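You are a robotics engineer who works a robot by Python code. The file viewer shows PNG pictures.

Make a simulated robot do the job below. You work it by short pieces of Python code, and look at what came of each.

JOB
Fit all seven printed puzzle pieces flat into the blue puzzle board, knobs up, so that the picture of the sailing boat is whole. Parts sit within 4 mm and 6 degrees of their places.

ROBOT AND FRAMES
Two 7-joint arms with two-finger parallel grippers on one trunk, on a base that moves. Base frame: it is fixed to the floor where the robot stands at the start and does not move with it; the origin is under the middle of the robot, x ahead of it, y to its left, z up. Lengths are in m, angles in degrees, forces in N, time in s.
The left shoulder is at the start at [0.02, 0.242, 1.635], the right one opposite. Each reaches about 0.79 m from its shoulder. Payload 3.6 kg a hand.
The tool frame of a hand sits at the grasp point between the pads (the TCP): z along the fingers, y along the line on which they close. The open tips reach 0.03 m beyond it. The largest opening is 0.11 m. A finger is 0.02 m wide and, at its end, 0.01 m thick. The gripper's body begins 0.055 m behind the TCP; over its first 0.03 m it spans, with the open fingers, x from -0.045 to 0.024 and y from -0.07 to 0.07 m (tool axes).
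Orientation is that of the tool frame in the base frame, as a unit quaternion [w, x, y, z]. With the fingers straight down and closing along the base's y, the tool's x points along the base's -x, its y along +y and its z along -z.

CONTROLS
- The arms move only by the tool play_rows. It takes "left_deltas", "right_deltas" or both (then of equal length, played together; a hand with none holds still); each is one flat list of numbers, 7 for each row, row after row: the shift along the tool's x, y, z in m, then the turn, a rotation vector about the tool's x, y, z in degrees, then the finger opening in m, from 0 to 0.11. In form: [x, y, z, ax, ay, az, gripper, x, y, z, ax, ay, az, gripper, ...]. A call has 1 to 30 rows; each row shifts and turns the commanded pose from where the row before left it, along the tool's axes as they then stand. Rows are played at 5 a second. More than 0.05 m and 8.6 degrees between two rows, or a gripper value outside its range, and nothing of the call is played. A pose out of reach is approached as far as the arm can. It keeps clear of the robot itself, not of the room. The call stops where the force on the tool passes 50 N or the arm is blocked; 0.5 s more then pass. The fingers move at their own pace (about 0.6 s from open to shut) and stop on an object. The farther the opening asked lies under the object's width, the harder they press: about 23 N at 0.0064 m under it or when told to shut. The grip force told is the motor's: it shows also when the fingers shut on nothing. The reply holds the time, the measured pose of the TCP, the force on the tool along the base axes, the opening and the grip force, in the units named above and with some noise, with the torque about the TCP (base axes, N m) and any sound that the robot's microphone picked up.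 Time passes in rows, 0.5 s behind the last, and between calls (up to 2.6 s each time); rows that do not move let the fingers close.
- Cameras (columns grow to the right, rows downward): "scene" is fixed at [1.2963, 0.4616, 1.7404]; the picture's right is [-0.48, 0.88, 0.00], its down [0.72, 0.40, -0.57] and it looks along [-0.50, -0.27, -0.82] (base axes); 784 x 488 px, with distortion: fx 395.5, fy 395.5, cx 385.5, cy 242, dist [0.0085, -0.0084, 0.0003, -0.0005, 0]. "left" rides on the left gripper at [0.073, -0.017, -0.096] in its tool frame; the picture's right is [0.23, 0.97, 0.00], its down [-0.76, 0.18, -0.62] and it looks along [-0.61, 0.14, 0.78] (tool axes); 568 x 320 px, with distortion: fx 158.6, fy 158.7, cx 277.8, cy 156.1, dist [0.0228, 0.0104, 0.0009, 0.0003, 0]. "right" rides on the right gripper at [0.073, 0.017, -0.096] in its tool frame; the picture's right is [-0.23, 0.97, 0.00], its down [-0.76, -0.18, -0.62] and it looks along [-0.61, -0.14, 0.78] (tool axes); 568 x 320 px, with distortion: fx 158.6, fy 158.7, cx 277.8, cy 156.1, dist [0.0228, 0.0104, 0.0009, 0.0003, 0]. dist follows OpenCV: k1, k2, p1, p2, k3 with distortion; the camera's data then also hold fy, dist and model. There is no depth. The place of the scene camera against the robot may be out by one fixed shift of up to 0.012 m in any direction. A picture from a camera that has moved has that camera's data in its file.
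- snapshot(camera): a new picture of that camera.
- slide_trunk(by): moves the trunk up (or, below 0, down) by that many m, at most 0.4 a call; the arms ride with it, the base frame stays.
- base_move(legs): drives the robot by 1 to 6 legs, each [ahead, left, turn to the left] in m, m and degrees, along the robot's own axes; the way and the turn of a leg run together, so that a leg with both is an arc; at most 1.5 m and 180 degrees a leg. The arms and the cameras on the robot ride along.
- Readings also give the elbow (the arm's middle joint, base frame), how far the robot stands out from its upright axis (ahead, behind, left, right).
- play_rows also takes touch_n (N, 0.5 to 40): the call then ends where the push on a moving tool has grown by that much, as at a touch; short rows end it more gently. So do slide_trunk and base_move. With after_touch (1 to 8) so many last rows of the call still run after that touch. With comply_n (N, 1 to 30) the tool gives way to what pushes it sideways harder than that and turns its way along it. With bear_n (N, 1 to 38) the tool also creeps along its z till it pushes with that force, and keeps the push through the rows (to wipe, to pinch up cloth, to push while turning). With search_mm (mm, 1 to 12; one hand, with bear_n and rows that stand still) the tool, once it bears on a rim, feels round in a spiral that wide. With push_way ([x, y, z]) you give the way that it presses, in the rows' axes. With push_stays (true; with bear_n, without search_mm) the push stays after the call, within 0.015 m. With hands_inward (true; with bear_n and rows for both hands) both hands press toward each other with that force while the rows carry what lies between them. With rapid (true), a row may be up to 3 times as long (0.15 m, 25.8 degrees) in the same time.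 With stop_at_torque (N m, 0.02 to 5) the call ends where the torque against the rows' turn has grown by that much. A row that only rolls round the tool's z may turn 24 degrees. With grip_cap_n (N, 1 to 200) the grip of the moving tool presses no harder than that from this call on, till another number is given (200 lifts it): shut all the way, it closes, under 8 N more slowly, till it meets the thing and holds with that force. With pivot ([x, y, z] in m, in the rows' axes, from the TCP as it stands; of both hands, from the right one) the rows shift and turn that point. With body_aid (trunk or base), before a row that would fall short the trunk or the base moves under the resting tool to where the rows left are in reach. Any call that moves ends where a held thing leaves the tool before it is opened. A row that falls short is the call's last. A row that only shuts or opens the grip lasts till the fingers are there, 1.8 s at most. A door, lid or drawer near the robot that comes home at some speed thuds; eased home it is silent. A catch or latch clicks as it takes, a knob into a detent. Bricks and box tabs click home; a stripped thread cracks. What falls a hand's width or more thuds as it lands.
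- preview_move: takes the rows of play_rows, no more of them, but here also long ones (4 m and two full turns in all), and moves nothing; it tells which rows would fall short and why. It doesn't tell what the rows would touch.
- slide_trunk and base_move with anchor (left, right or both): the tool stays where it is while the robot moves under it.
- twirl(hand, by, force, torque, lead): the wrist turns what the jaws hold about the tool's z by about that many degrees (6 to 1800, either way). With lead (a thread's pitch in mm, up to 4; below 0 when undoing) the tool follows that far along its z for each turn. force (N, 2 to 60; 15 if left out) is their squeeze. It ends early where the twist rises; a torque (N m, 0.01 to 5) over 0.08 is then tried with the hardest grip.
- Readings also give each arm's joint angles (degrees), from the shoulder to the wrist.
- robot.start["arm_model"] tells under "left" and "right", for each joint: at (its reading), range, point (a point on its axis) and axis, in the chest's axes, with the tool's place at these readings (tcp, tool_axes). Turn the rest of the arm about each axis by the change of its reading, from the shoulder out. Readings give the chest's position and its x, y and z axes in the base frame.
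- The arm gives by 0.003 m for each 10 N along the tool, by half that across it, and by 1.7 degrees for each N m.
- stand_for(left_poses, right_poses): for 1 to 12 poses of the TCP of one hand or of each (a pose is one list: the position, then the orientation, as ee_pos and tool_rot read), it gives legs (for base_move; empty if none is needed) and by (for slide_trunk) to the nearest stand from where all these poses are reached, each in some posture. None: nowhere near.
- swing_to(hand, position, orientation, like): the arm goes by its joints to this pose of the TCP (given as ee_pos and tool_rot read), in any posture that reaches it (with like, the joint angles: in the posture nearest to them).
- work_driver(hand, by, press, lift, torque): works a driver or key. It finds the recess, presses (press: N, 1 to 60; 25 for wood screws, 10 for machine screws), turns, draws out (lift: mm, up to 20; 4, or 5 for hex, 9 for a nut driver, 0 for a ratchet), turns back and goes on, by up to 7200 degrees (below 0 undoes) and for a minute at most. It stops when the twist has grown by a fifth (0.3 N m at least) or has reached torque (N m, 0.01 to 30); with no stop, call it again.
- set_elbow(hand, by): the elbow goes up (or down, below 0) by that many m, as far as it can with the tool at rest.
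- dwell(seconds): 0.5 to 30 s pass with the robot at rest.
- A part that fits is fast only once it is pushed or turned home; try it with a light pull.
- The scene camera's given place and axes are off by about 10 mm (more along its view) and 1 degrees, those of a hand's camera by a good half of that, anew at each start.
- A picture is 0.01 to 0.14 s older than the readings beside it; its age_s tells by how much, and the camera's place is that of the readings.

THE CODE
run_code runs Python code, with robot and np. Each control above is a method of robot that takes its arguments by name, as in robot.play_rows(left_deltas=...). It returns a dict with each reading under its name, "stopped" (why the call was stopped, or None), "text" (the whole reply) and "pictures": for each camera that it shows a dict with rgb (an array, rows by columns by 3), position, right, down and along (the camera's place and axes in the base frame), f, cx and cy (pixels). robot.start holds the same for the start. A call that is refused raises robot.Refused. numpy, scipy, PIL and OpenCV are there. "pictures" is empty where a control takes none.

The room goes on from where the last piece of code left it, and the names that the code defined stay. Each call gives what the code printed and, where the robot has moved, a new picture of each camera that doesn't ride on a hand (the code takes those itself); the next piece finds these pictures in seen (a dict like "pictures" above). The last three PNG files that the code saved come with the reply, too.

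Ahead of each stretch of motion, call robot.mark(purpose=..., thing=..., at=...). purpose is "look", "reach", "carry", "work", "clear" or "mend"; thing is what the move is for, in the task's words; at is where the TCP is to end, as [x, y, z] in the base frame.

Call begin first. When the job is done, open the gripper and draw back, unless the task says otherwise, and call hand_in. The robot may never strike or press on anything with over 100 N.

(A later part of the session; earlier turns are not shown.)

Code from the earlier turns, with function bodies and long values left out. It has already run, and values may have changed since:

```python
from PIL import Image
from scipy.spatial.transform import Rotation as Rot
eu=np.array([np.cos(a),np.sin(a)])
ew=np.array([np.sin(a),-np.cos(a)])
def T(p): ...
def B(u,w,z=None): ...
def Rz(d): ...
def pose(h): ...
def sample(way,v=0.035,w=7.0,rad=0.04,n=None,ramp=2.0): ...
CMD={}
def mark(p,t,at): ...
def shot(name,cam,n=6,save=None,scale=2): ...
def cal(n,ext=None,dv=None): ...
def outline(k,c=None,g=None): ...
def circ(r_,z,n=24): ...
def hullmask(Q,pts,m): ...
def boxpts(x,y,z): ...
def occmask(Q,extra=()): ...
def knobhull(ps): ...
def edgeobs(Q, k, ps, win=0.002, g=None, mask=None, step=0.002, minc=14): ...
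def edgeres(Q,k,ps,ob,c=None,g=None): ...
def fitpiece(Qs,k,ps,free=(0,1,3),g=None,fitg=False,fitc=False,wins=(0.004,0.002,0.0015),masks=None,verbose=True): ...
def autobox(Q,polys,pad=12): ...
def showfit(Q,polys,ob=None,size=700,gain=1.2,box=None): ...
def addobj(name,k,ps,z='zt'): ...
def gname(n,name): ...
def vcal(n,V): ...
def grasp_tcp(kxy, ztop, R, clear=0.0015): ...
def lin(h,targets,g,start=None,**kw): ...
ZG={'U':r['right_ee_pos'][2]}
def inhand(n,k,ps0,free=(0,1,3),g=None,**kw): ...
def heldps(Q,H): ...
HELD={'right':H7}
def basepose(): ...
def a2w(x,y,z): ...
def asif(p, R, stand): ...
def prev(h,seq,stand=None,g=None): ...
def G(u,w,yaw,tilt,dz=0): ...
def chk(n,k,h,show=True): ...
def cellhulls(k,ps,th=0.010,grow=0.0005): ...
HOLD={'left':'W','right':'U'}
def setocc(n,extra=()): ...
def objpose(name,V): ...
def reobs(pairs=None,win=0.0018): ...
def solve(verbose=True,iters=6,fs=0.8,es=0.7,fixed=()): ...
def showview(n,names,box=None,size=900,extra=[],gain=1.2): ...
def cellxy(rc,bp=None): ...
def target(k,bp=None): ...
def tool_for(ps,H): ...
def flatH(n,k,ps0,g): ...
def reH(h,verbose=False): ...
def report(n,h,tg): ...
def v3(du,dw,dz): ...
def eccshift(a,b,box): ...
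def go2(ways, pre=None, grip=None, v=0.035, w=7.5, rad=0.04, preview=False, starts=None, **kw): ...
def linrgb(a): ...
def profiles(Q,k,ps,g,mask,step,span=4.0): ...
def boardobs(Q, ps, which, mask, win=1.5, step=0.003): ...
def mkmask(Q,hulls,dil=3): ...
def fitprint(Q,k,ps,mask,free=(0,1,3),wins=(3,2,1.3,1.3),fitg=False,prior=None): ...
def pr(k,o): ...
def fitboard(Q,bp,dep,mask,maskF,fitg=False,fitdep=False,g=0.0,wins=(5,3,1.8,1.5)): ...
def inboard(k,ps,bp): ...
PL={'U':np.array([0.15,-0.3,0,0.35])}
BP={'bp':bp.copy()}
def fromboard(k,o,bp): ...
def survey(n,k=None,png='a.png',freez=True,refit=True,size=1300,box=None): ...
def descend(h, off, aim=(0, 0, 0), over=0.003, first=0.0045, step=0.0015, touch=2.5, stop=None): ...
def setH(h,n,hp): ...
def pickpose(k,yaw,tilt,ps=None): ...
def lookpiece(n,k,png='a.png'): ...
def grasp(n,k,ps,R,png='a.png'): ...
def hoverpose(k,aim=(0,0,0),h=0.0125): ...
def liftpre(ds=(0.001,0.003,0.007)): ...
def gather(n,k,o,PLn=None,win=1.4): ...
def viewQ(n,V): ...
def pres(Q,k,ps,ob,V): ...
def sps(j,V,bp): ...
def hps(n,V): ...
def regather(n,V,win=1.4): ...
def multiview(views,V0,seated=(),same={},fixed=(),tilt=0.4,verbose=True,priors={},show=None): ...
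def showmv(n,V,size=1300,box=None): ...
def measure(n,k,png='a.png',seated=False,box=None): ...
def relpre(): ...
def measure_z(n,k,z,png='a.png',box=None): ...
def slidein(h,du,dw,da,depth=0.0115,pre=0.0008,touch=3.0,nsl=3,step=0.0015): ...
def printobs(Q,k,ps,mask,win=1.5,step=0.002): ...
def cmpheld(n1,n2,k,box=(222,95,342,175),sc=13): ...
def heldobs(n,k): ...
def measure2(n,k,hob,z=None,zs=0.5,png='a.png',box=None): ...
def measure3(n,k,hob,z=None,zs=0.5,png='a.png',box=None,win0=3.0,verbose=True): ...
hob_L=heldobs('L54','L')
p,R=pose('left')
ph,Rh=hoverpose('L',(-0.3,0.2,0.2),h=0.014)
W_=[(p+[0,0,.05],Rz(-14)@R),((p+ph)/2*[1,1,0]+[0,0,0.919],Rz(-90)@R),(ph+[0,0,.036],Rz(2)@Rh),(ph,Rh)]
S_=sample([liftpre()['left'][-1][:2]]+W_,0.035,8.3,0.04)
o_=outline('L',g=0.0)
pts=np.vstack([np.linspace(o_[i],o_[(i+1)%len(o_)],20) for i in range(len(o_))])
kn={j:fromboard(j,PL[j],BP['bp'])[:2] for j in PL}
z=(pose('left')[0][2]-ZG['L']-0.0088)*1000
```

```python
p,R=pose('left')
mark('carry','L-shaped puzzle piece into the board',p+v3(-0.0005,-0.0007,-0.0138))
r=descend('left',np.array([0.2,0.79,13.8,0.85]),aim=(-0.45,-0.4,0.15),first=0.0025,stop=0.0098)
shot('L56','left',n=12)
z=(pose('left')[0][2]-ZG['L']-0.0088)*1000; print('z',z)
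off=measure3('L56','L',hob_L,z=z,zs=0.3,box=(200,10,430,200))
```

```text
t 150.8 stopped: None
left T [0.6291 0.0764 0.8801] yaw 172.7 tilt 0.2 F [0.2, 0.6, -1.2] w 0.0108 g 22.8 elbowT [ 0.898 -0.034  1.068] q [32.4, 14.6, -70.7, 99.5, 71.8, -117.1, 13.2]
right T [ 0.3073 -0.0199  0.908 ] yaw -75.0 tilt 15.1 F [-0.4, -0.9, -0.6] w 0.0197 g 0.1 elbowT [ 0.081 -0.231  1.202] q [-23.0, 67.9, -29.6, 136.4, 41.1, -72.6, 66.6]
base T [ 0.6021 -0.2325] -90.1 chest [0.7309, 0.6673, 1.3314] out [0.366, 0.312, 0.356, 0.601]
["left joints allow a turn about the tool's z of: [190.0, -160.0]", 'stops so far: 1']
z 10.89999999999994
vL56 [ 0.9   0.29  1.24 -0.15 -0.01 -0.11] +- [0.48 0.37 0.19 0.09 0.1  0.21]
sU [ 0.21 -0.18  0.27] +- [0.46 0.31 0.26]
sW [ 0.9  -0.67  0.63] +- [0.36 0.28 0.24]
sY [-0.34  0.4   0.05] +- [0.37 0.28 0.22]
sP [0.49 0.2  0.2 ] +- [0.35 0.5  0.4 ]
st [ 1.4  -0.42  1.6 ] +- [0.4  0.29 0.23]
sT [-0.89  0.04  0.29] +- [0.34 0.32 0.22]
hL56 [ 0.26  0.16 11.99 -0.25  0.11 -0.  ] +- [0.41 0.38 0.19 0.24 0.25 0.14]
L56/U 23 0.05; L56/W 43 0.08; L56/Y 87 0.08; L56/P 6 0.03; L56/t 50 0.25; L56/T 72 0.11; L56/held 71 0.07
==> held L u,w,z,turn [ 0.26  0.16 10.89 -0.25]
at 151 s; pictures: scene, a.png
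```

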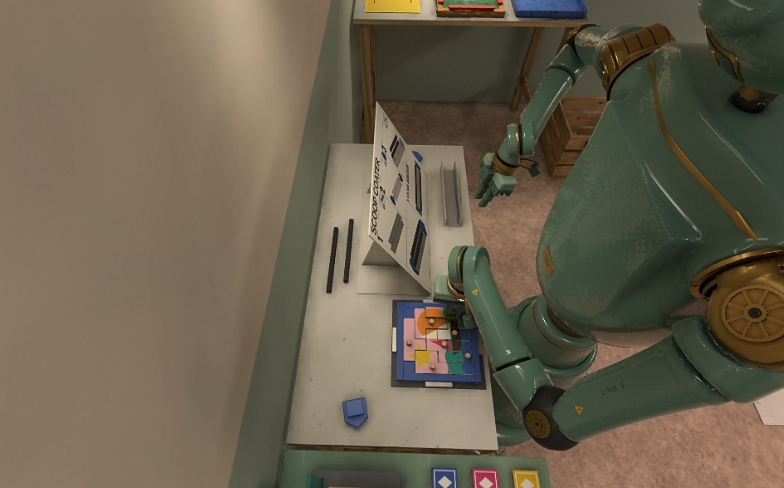

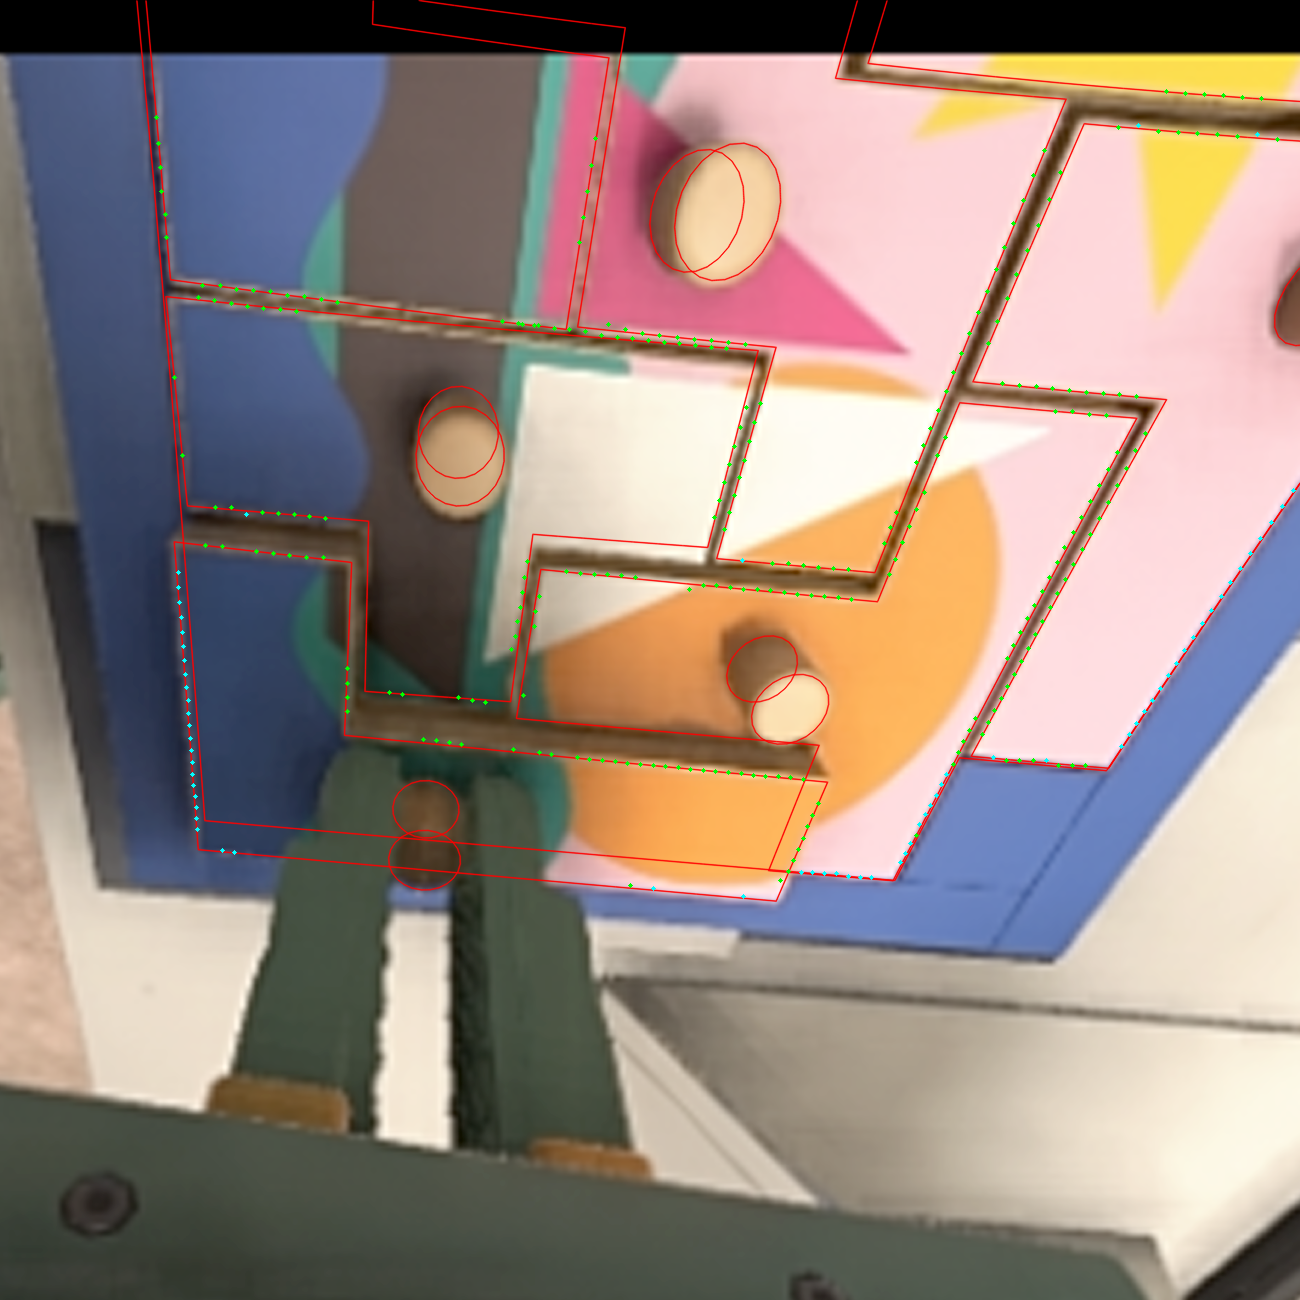

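```python
p,R=pose('left')
mark('carry','L-shaped puzzle piece into the board',p+v3(-0.0006,0,-0.0109))
r=descend('left',np.array([0.26,0.16,10.9,-0.25]),aim=(-0.4,0.05,0.05),first=0.002)
shot('L57','left',n=12)
z=(pose('left')[0][2]-ZG['L']-0.0088)*1000; print('z',z)
PL['T']=np.array([-0.5,0.1,1.0,0.3])
off=measure3('L57','L',hob_L,z=z,zs=0.3,box=(200,10,430,200),win0=2.2)
```

```text
t 153.3 stopped: stopped in row 9 (left hand): the force on the tool changed by as much as was asked; the commanded pose now lies on the row's line, as far along as the tool got
left T [0.6284 0.0748 0.8674] yaw 173.2 tilt 0.2 F [0.2, 0.2, 0.1] w 0.0108 g 23.2 elbowT [ 0.895 -0.039  1.068] q [31.8, 14.2, -71.0, 97.5, 69.7, -114.6, 11.7]
right T [ 0.3073 -0.02    0.9081] yaw -75.0 tilt 15.1 F [-1.2, 0.3, 0.3] w 0.0197 g 0.0 elbowT [ 0.081 -0.231  1.202] q [-23.0, 67.9, -29.6, 136.4, 41.1, -72.6, 66.6]
base T [ 0.6021 -0.2325] -90.1 chest [0.7309, 0.6674, 1.3314] out [0.365, 0.312, 0.355, 0.601]
["left joints allow a turn about the tool's z of: [190.0, -160.0]", 'stops so far: 1', "stopped in row 9 (left hand): the force on the tool changed by as much as was asked; the commanded pose now lies on the row's line, as far along as the tool got"]
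z -1.8000000000001053
vL57 [ 1.01 -0.81  1.79 -0.15 -0.09 -0.18] +- [0.4  0.31 0.15 0.07 0.1  0.2 ]
sU [ 0.21 -0.31  0.26] +- [0.36 0.28 0.25]
sW [ 0.91 -0.68  0.55] +- [0.31 0.25 0.23]
sY [-0.26  0.36  0.1 ] +- [0.39 0.25 0.21]
sP [0.6  0.2  0.22] +- [0.5 0.5 0.5]
st [ 0.58 -0.42 -0.03] +- [0.32 0.26 0.21]
sT [-0.73 -0.    0.27] +- [0.31 0.29 0.21]
hL57 [-0.89 -0.23  1.08  0.24  0.08  0.01] +- [0.34 0.35 0.22 0.23 0.21 0.14]
L57/U 24 0.07; L57/W 47 0.09; L57/Y 86 0.12; L57/t 51 0.07; L57/T 77 0.07; L57/held 71 0.07
==> held L u,w,z,turn [-0.89 -0.23 -0.01  0.24]
at 153 s; pictures: scene, a.png
```

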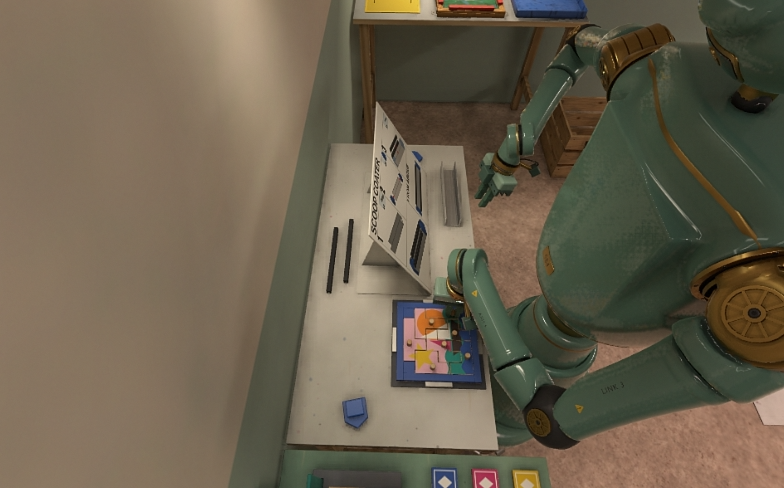

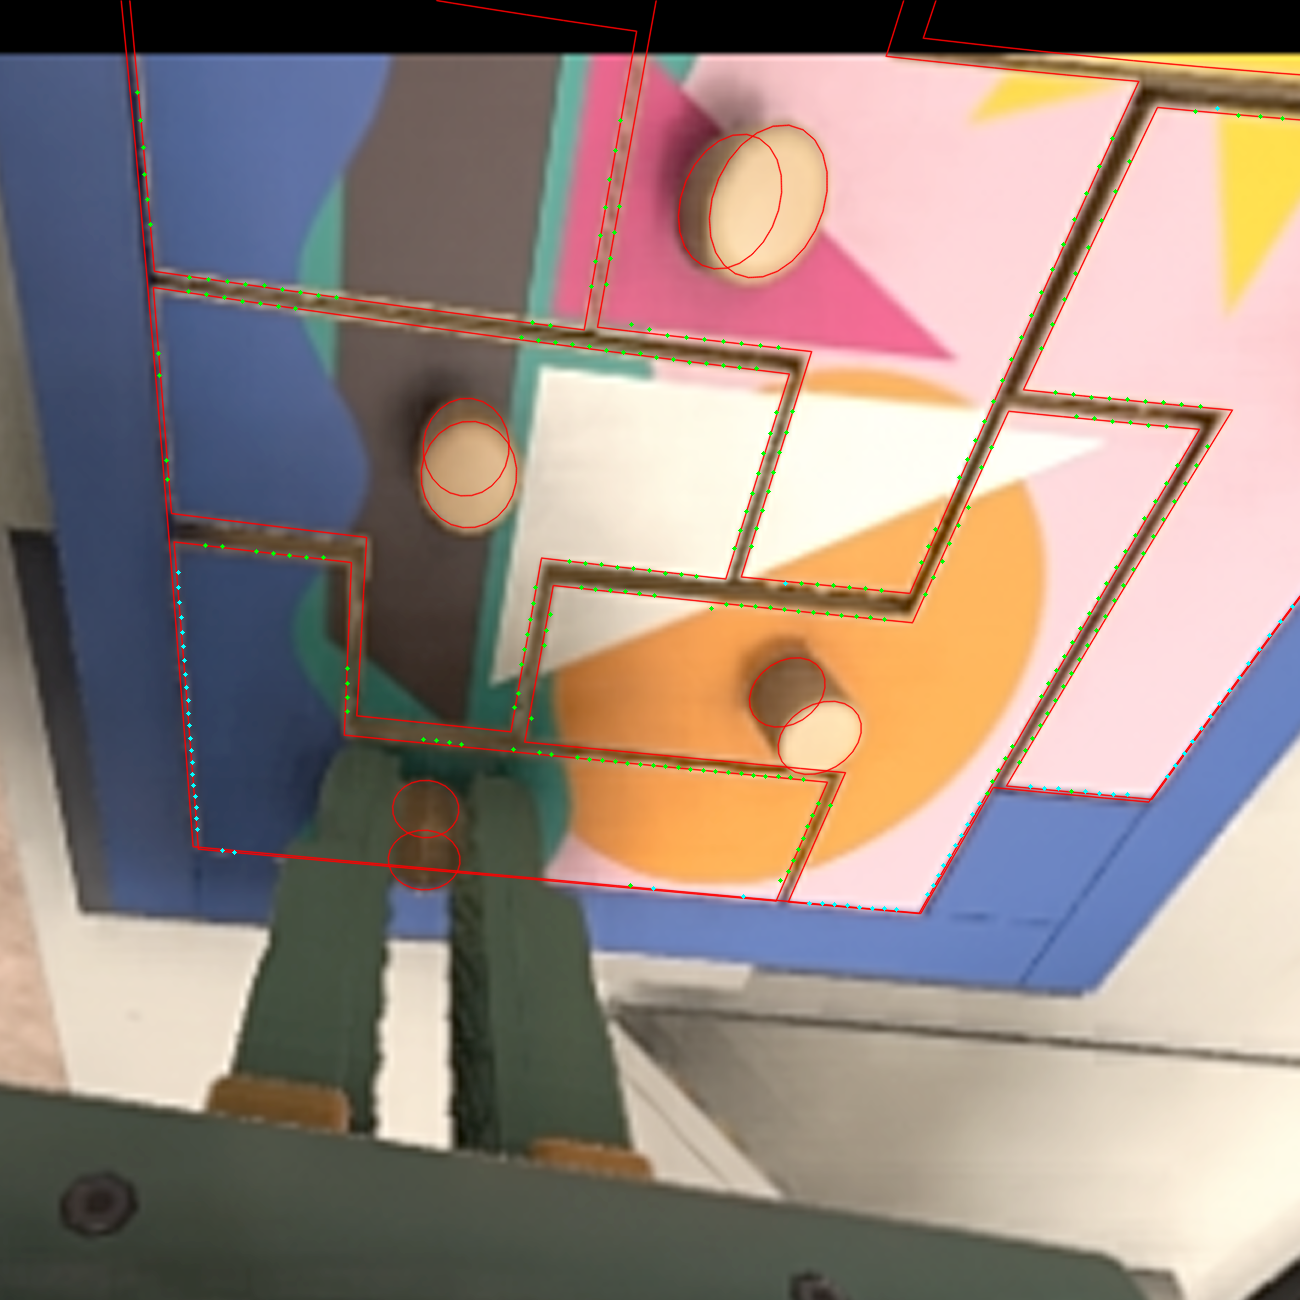

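```python
PL['L']=np.array([-0.55,-0.2,1.0,0.24])
p,R=pose('left'); pe=B(0.695,0.05,0.99)
W_=[(p+[0,0,.05],R),(pe,R)]
go2({'left':W_},relpre(),grip={'left':lambda n:np.r_[[0.02,0.02],np.full(n-2,0.04)]},preview=True)
mark('clear','L-shaped puzzle piece and the finished puzzle',pe)
r=go2({'left':W_},relpre(),grip={'left':lambda n:np.r_[[0.02,0.02],np.full(n-2,0.04)]}); HOLD['left']=None
shot('L58','left',n=12)
measure3('L58',None,None,win0=2.0)
Image.fromarray(np.clip(cal('L58')['rgb'],0,255).astype(np.uint8)).resize((1704,960),Image.BICUBIC).save('b.png')
```

```text
9 rows every row is in reach
t 155.8 stopped: None
left T [0.6952 0.0505 0.9917] yaw 173.2 tilt 0.4 F [-1.3, -0.6, 0.3] w 0.0398 g 0.0 elbowT [ 0.974 -0.006  1.115] q [41.8, 28.9, -70.0, 126.5, 99.8, -136.2, 37.4]
right T [ 0.3073 -0.0199  0.908 ] yaw -75.0 tilt 15.1 F [0.0, -0.9, 0.1] w 0.0197 g 0.2 elbowT [ 0.081 -0.231  1.202] q [-23.0, 67.8, -29.7, 136.3, 41.1, -72.5, 66.5]
base T [ 0.6021 -0.2325] -90.1 chest [0.7309, 0.6674, 1.3318] out [0.341, 0.312, 0.436, 0.6]
["left joints allow a turn about the tool's z of: [220.0, -130.0]", 'stops so far: 1']
vL58 [ 1.9   0.25  2.02 -0.13 -0.02 -0.29] +- [0.83 0.82 0.6  0.19 0.16 0.18]
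sU [ 0.56 -0.48 -0.  ] +- [0.3  0.32 0.34]
sW [ 0.66 -0.89  0.45] +- [0.28 0.27 0.25]
sY [-0.04  0.7   0.02] +- [0.4  0.27 0.21]
sP [1.01 0.36 0.17] +- [0.3  0.32 0.21]
st [ 0.44 -0.92 -0.38] +- [0.28 0.31 0.31]
sT [-0.91  0.04  0.25] +- [0.33 0.3  0.25]
sL [-0.89 -0.04  0.46] +- [0.32 0.38 0.37]
L58/U 39 0.15; L58/W 66 0.11; L58/Y 101 0.07; L58/P 70 0.07; L58/t 52 0.15; L58/T 53 0.11; L58/L 28 0.14
at 156 s; pictures: scene, a.png, b.png
```

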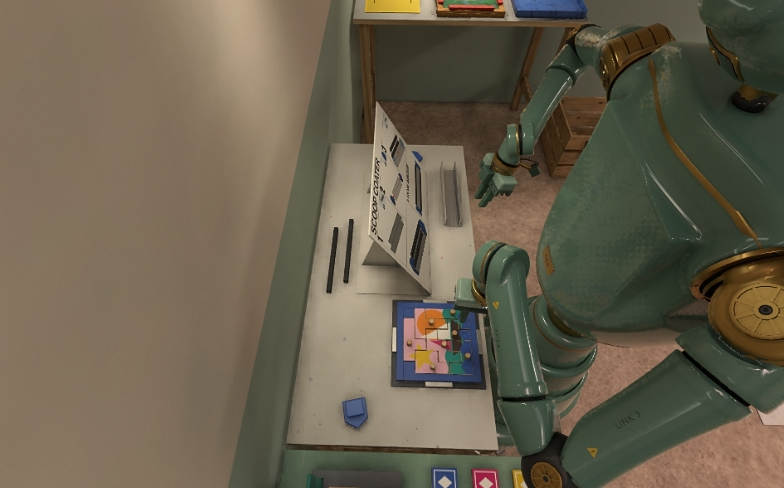

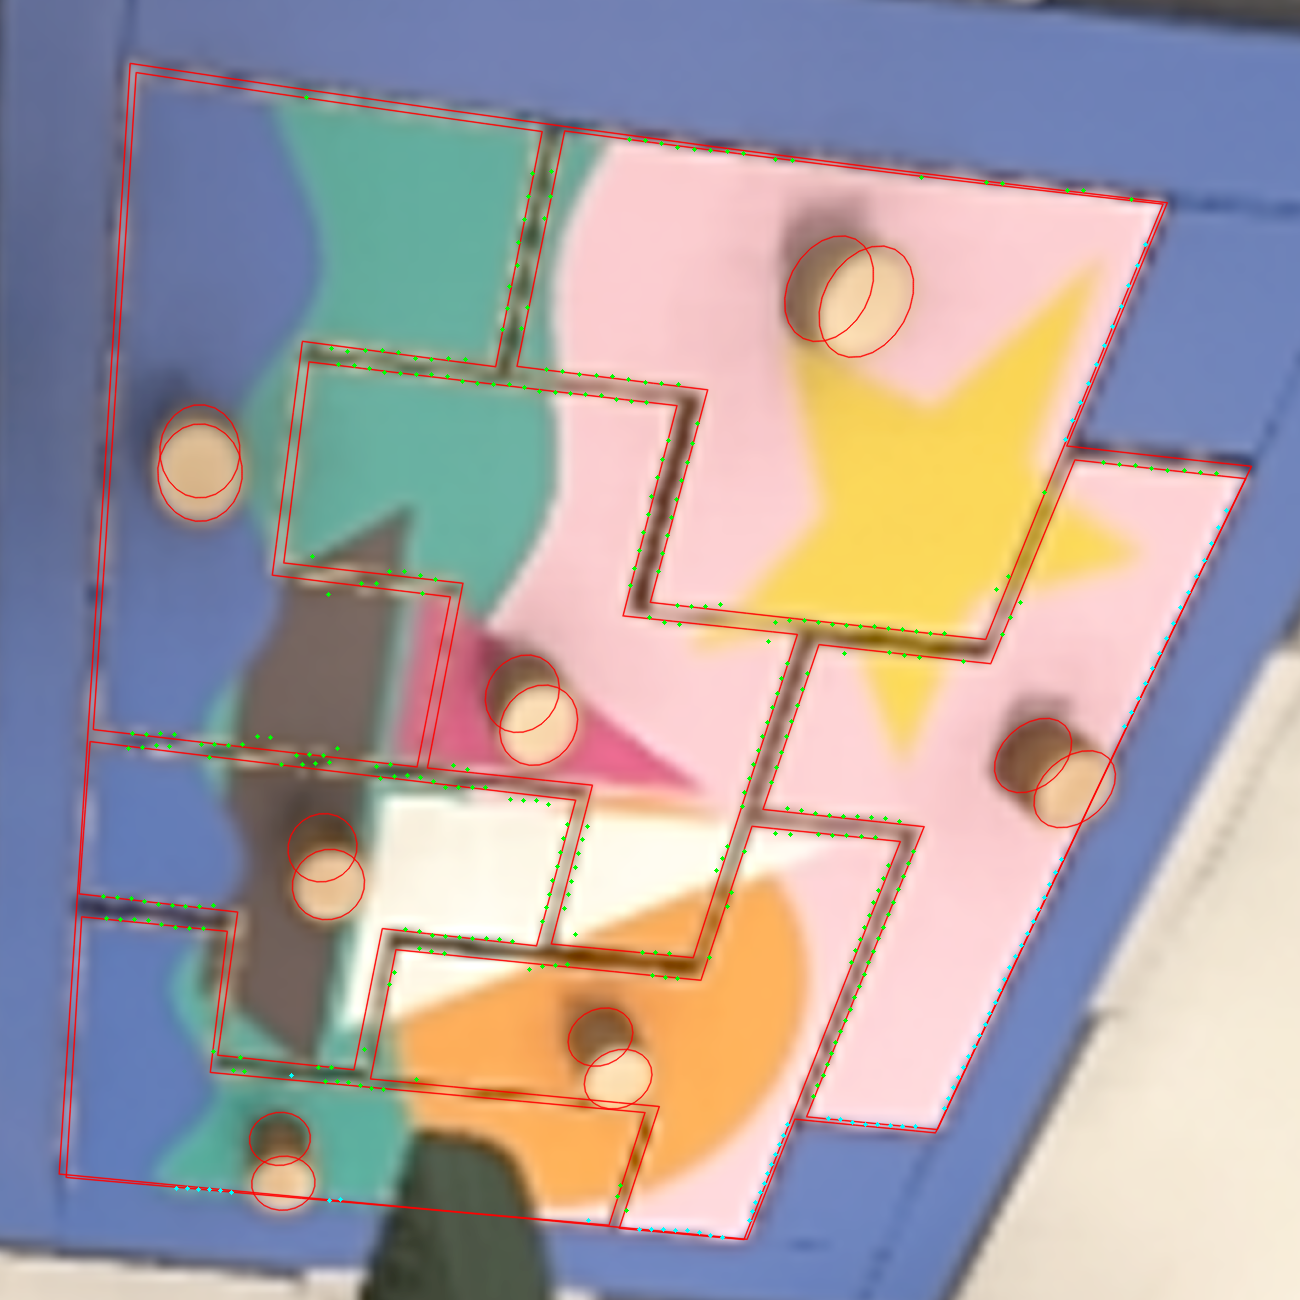

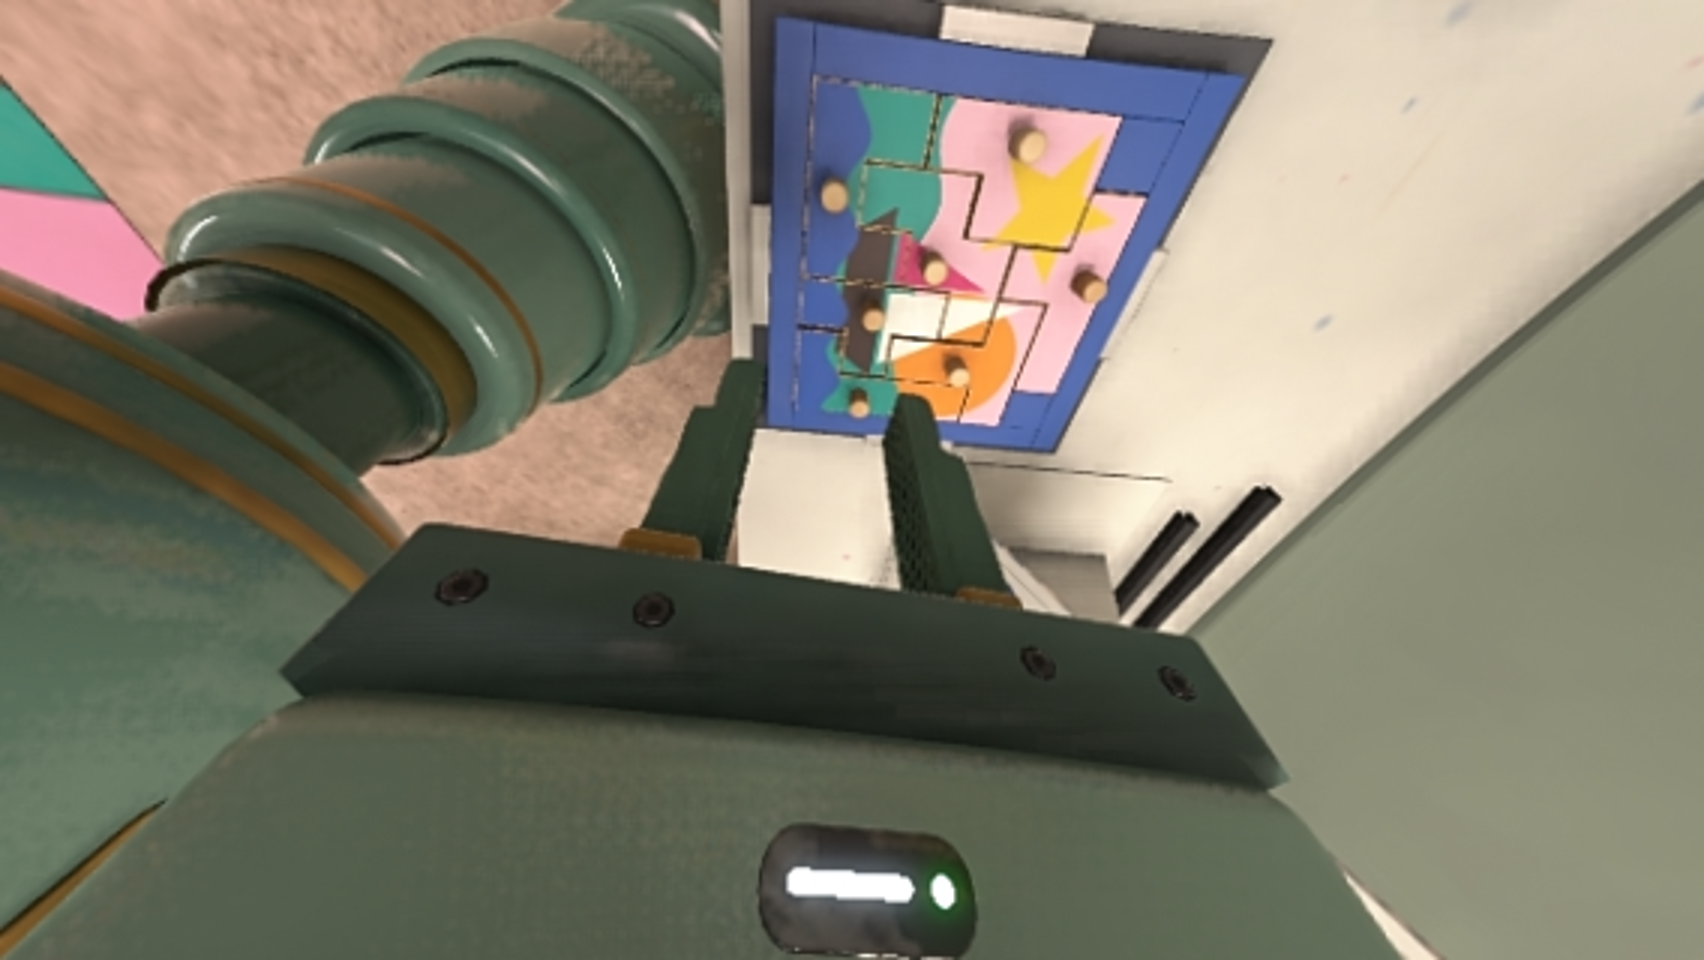

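```python
ims=[np.asarray(robot.snapshot(camera='scene')['pictures']['scene']['rgb'],float) for _ in range(6)]
now=np.mean(ims,0); st=np.asarray(robot.start['pictures']['scene']['rgb'],float)
gam=lambda a:np.clip(255*(a/255)**0.8,0,255).astype(np.uint8)
Image.fromarray(gam(now)).crop((380,288,500,400)).resize((1200,1120),Image.BICUBIC).save('a.png')
Image.fromarray(np.hstack([gam(st)[:,260:600],gam(now)[:,260:600]])).resize((1700,1220),Image.BICUBIC).save('b.png')
```

```text
at 156 s; pictures: a.png, b.png
```

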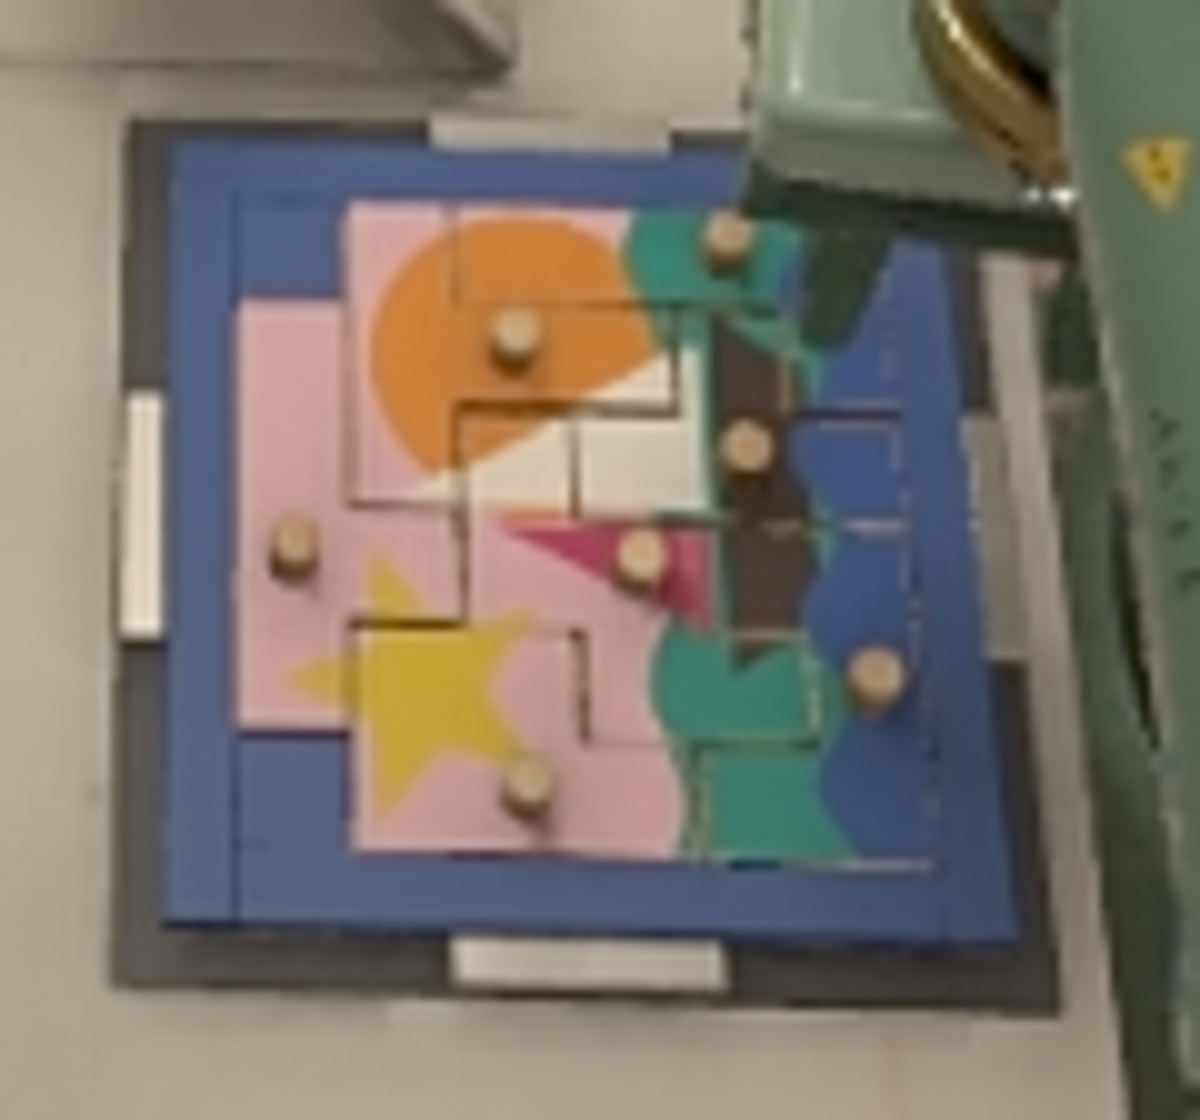

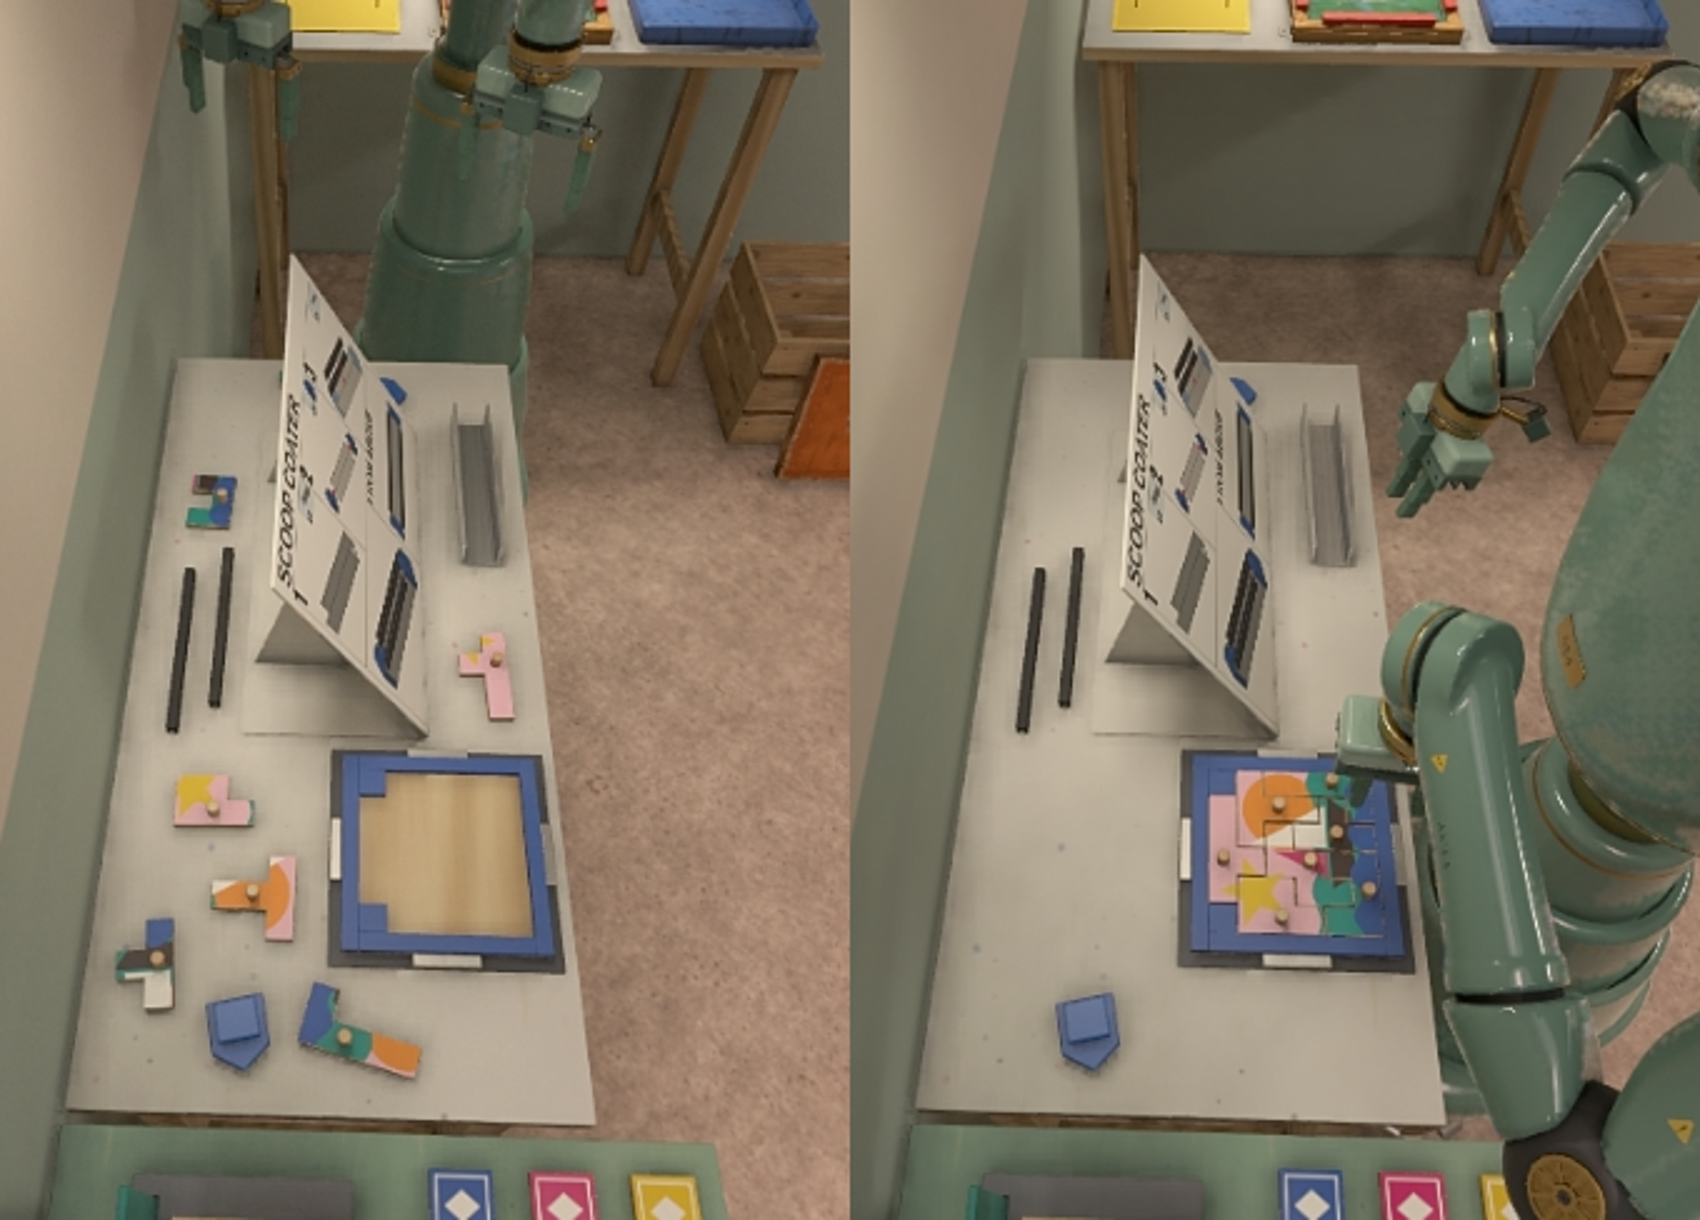

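Request:
hand_in()

```text
Handed in.
```

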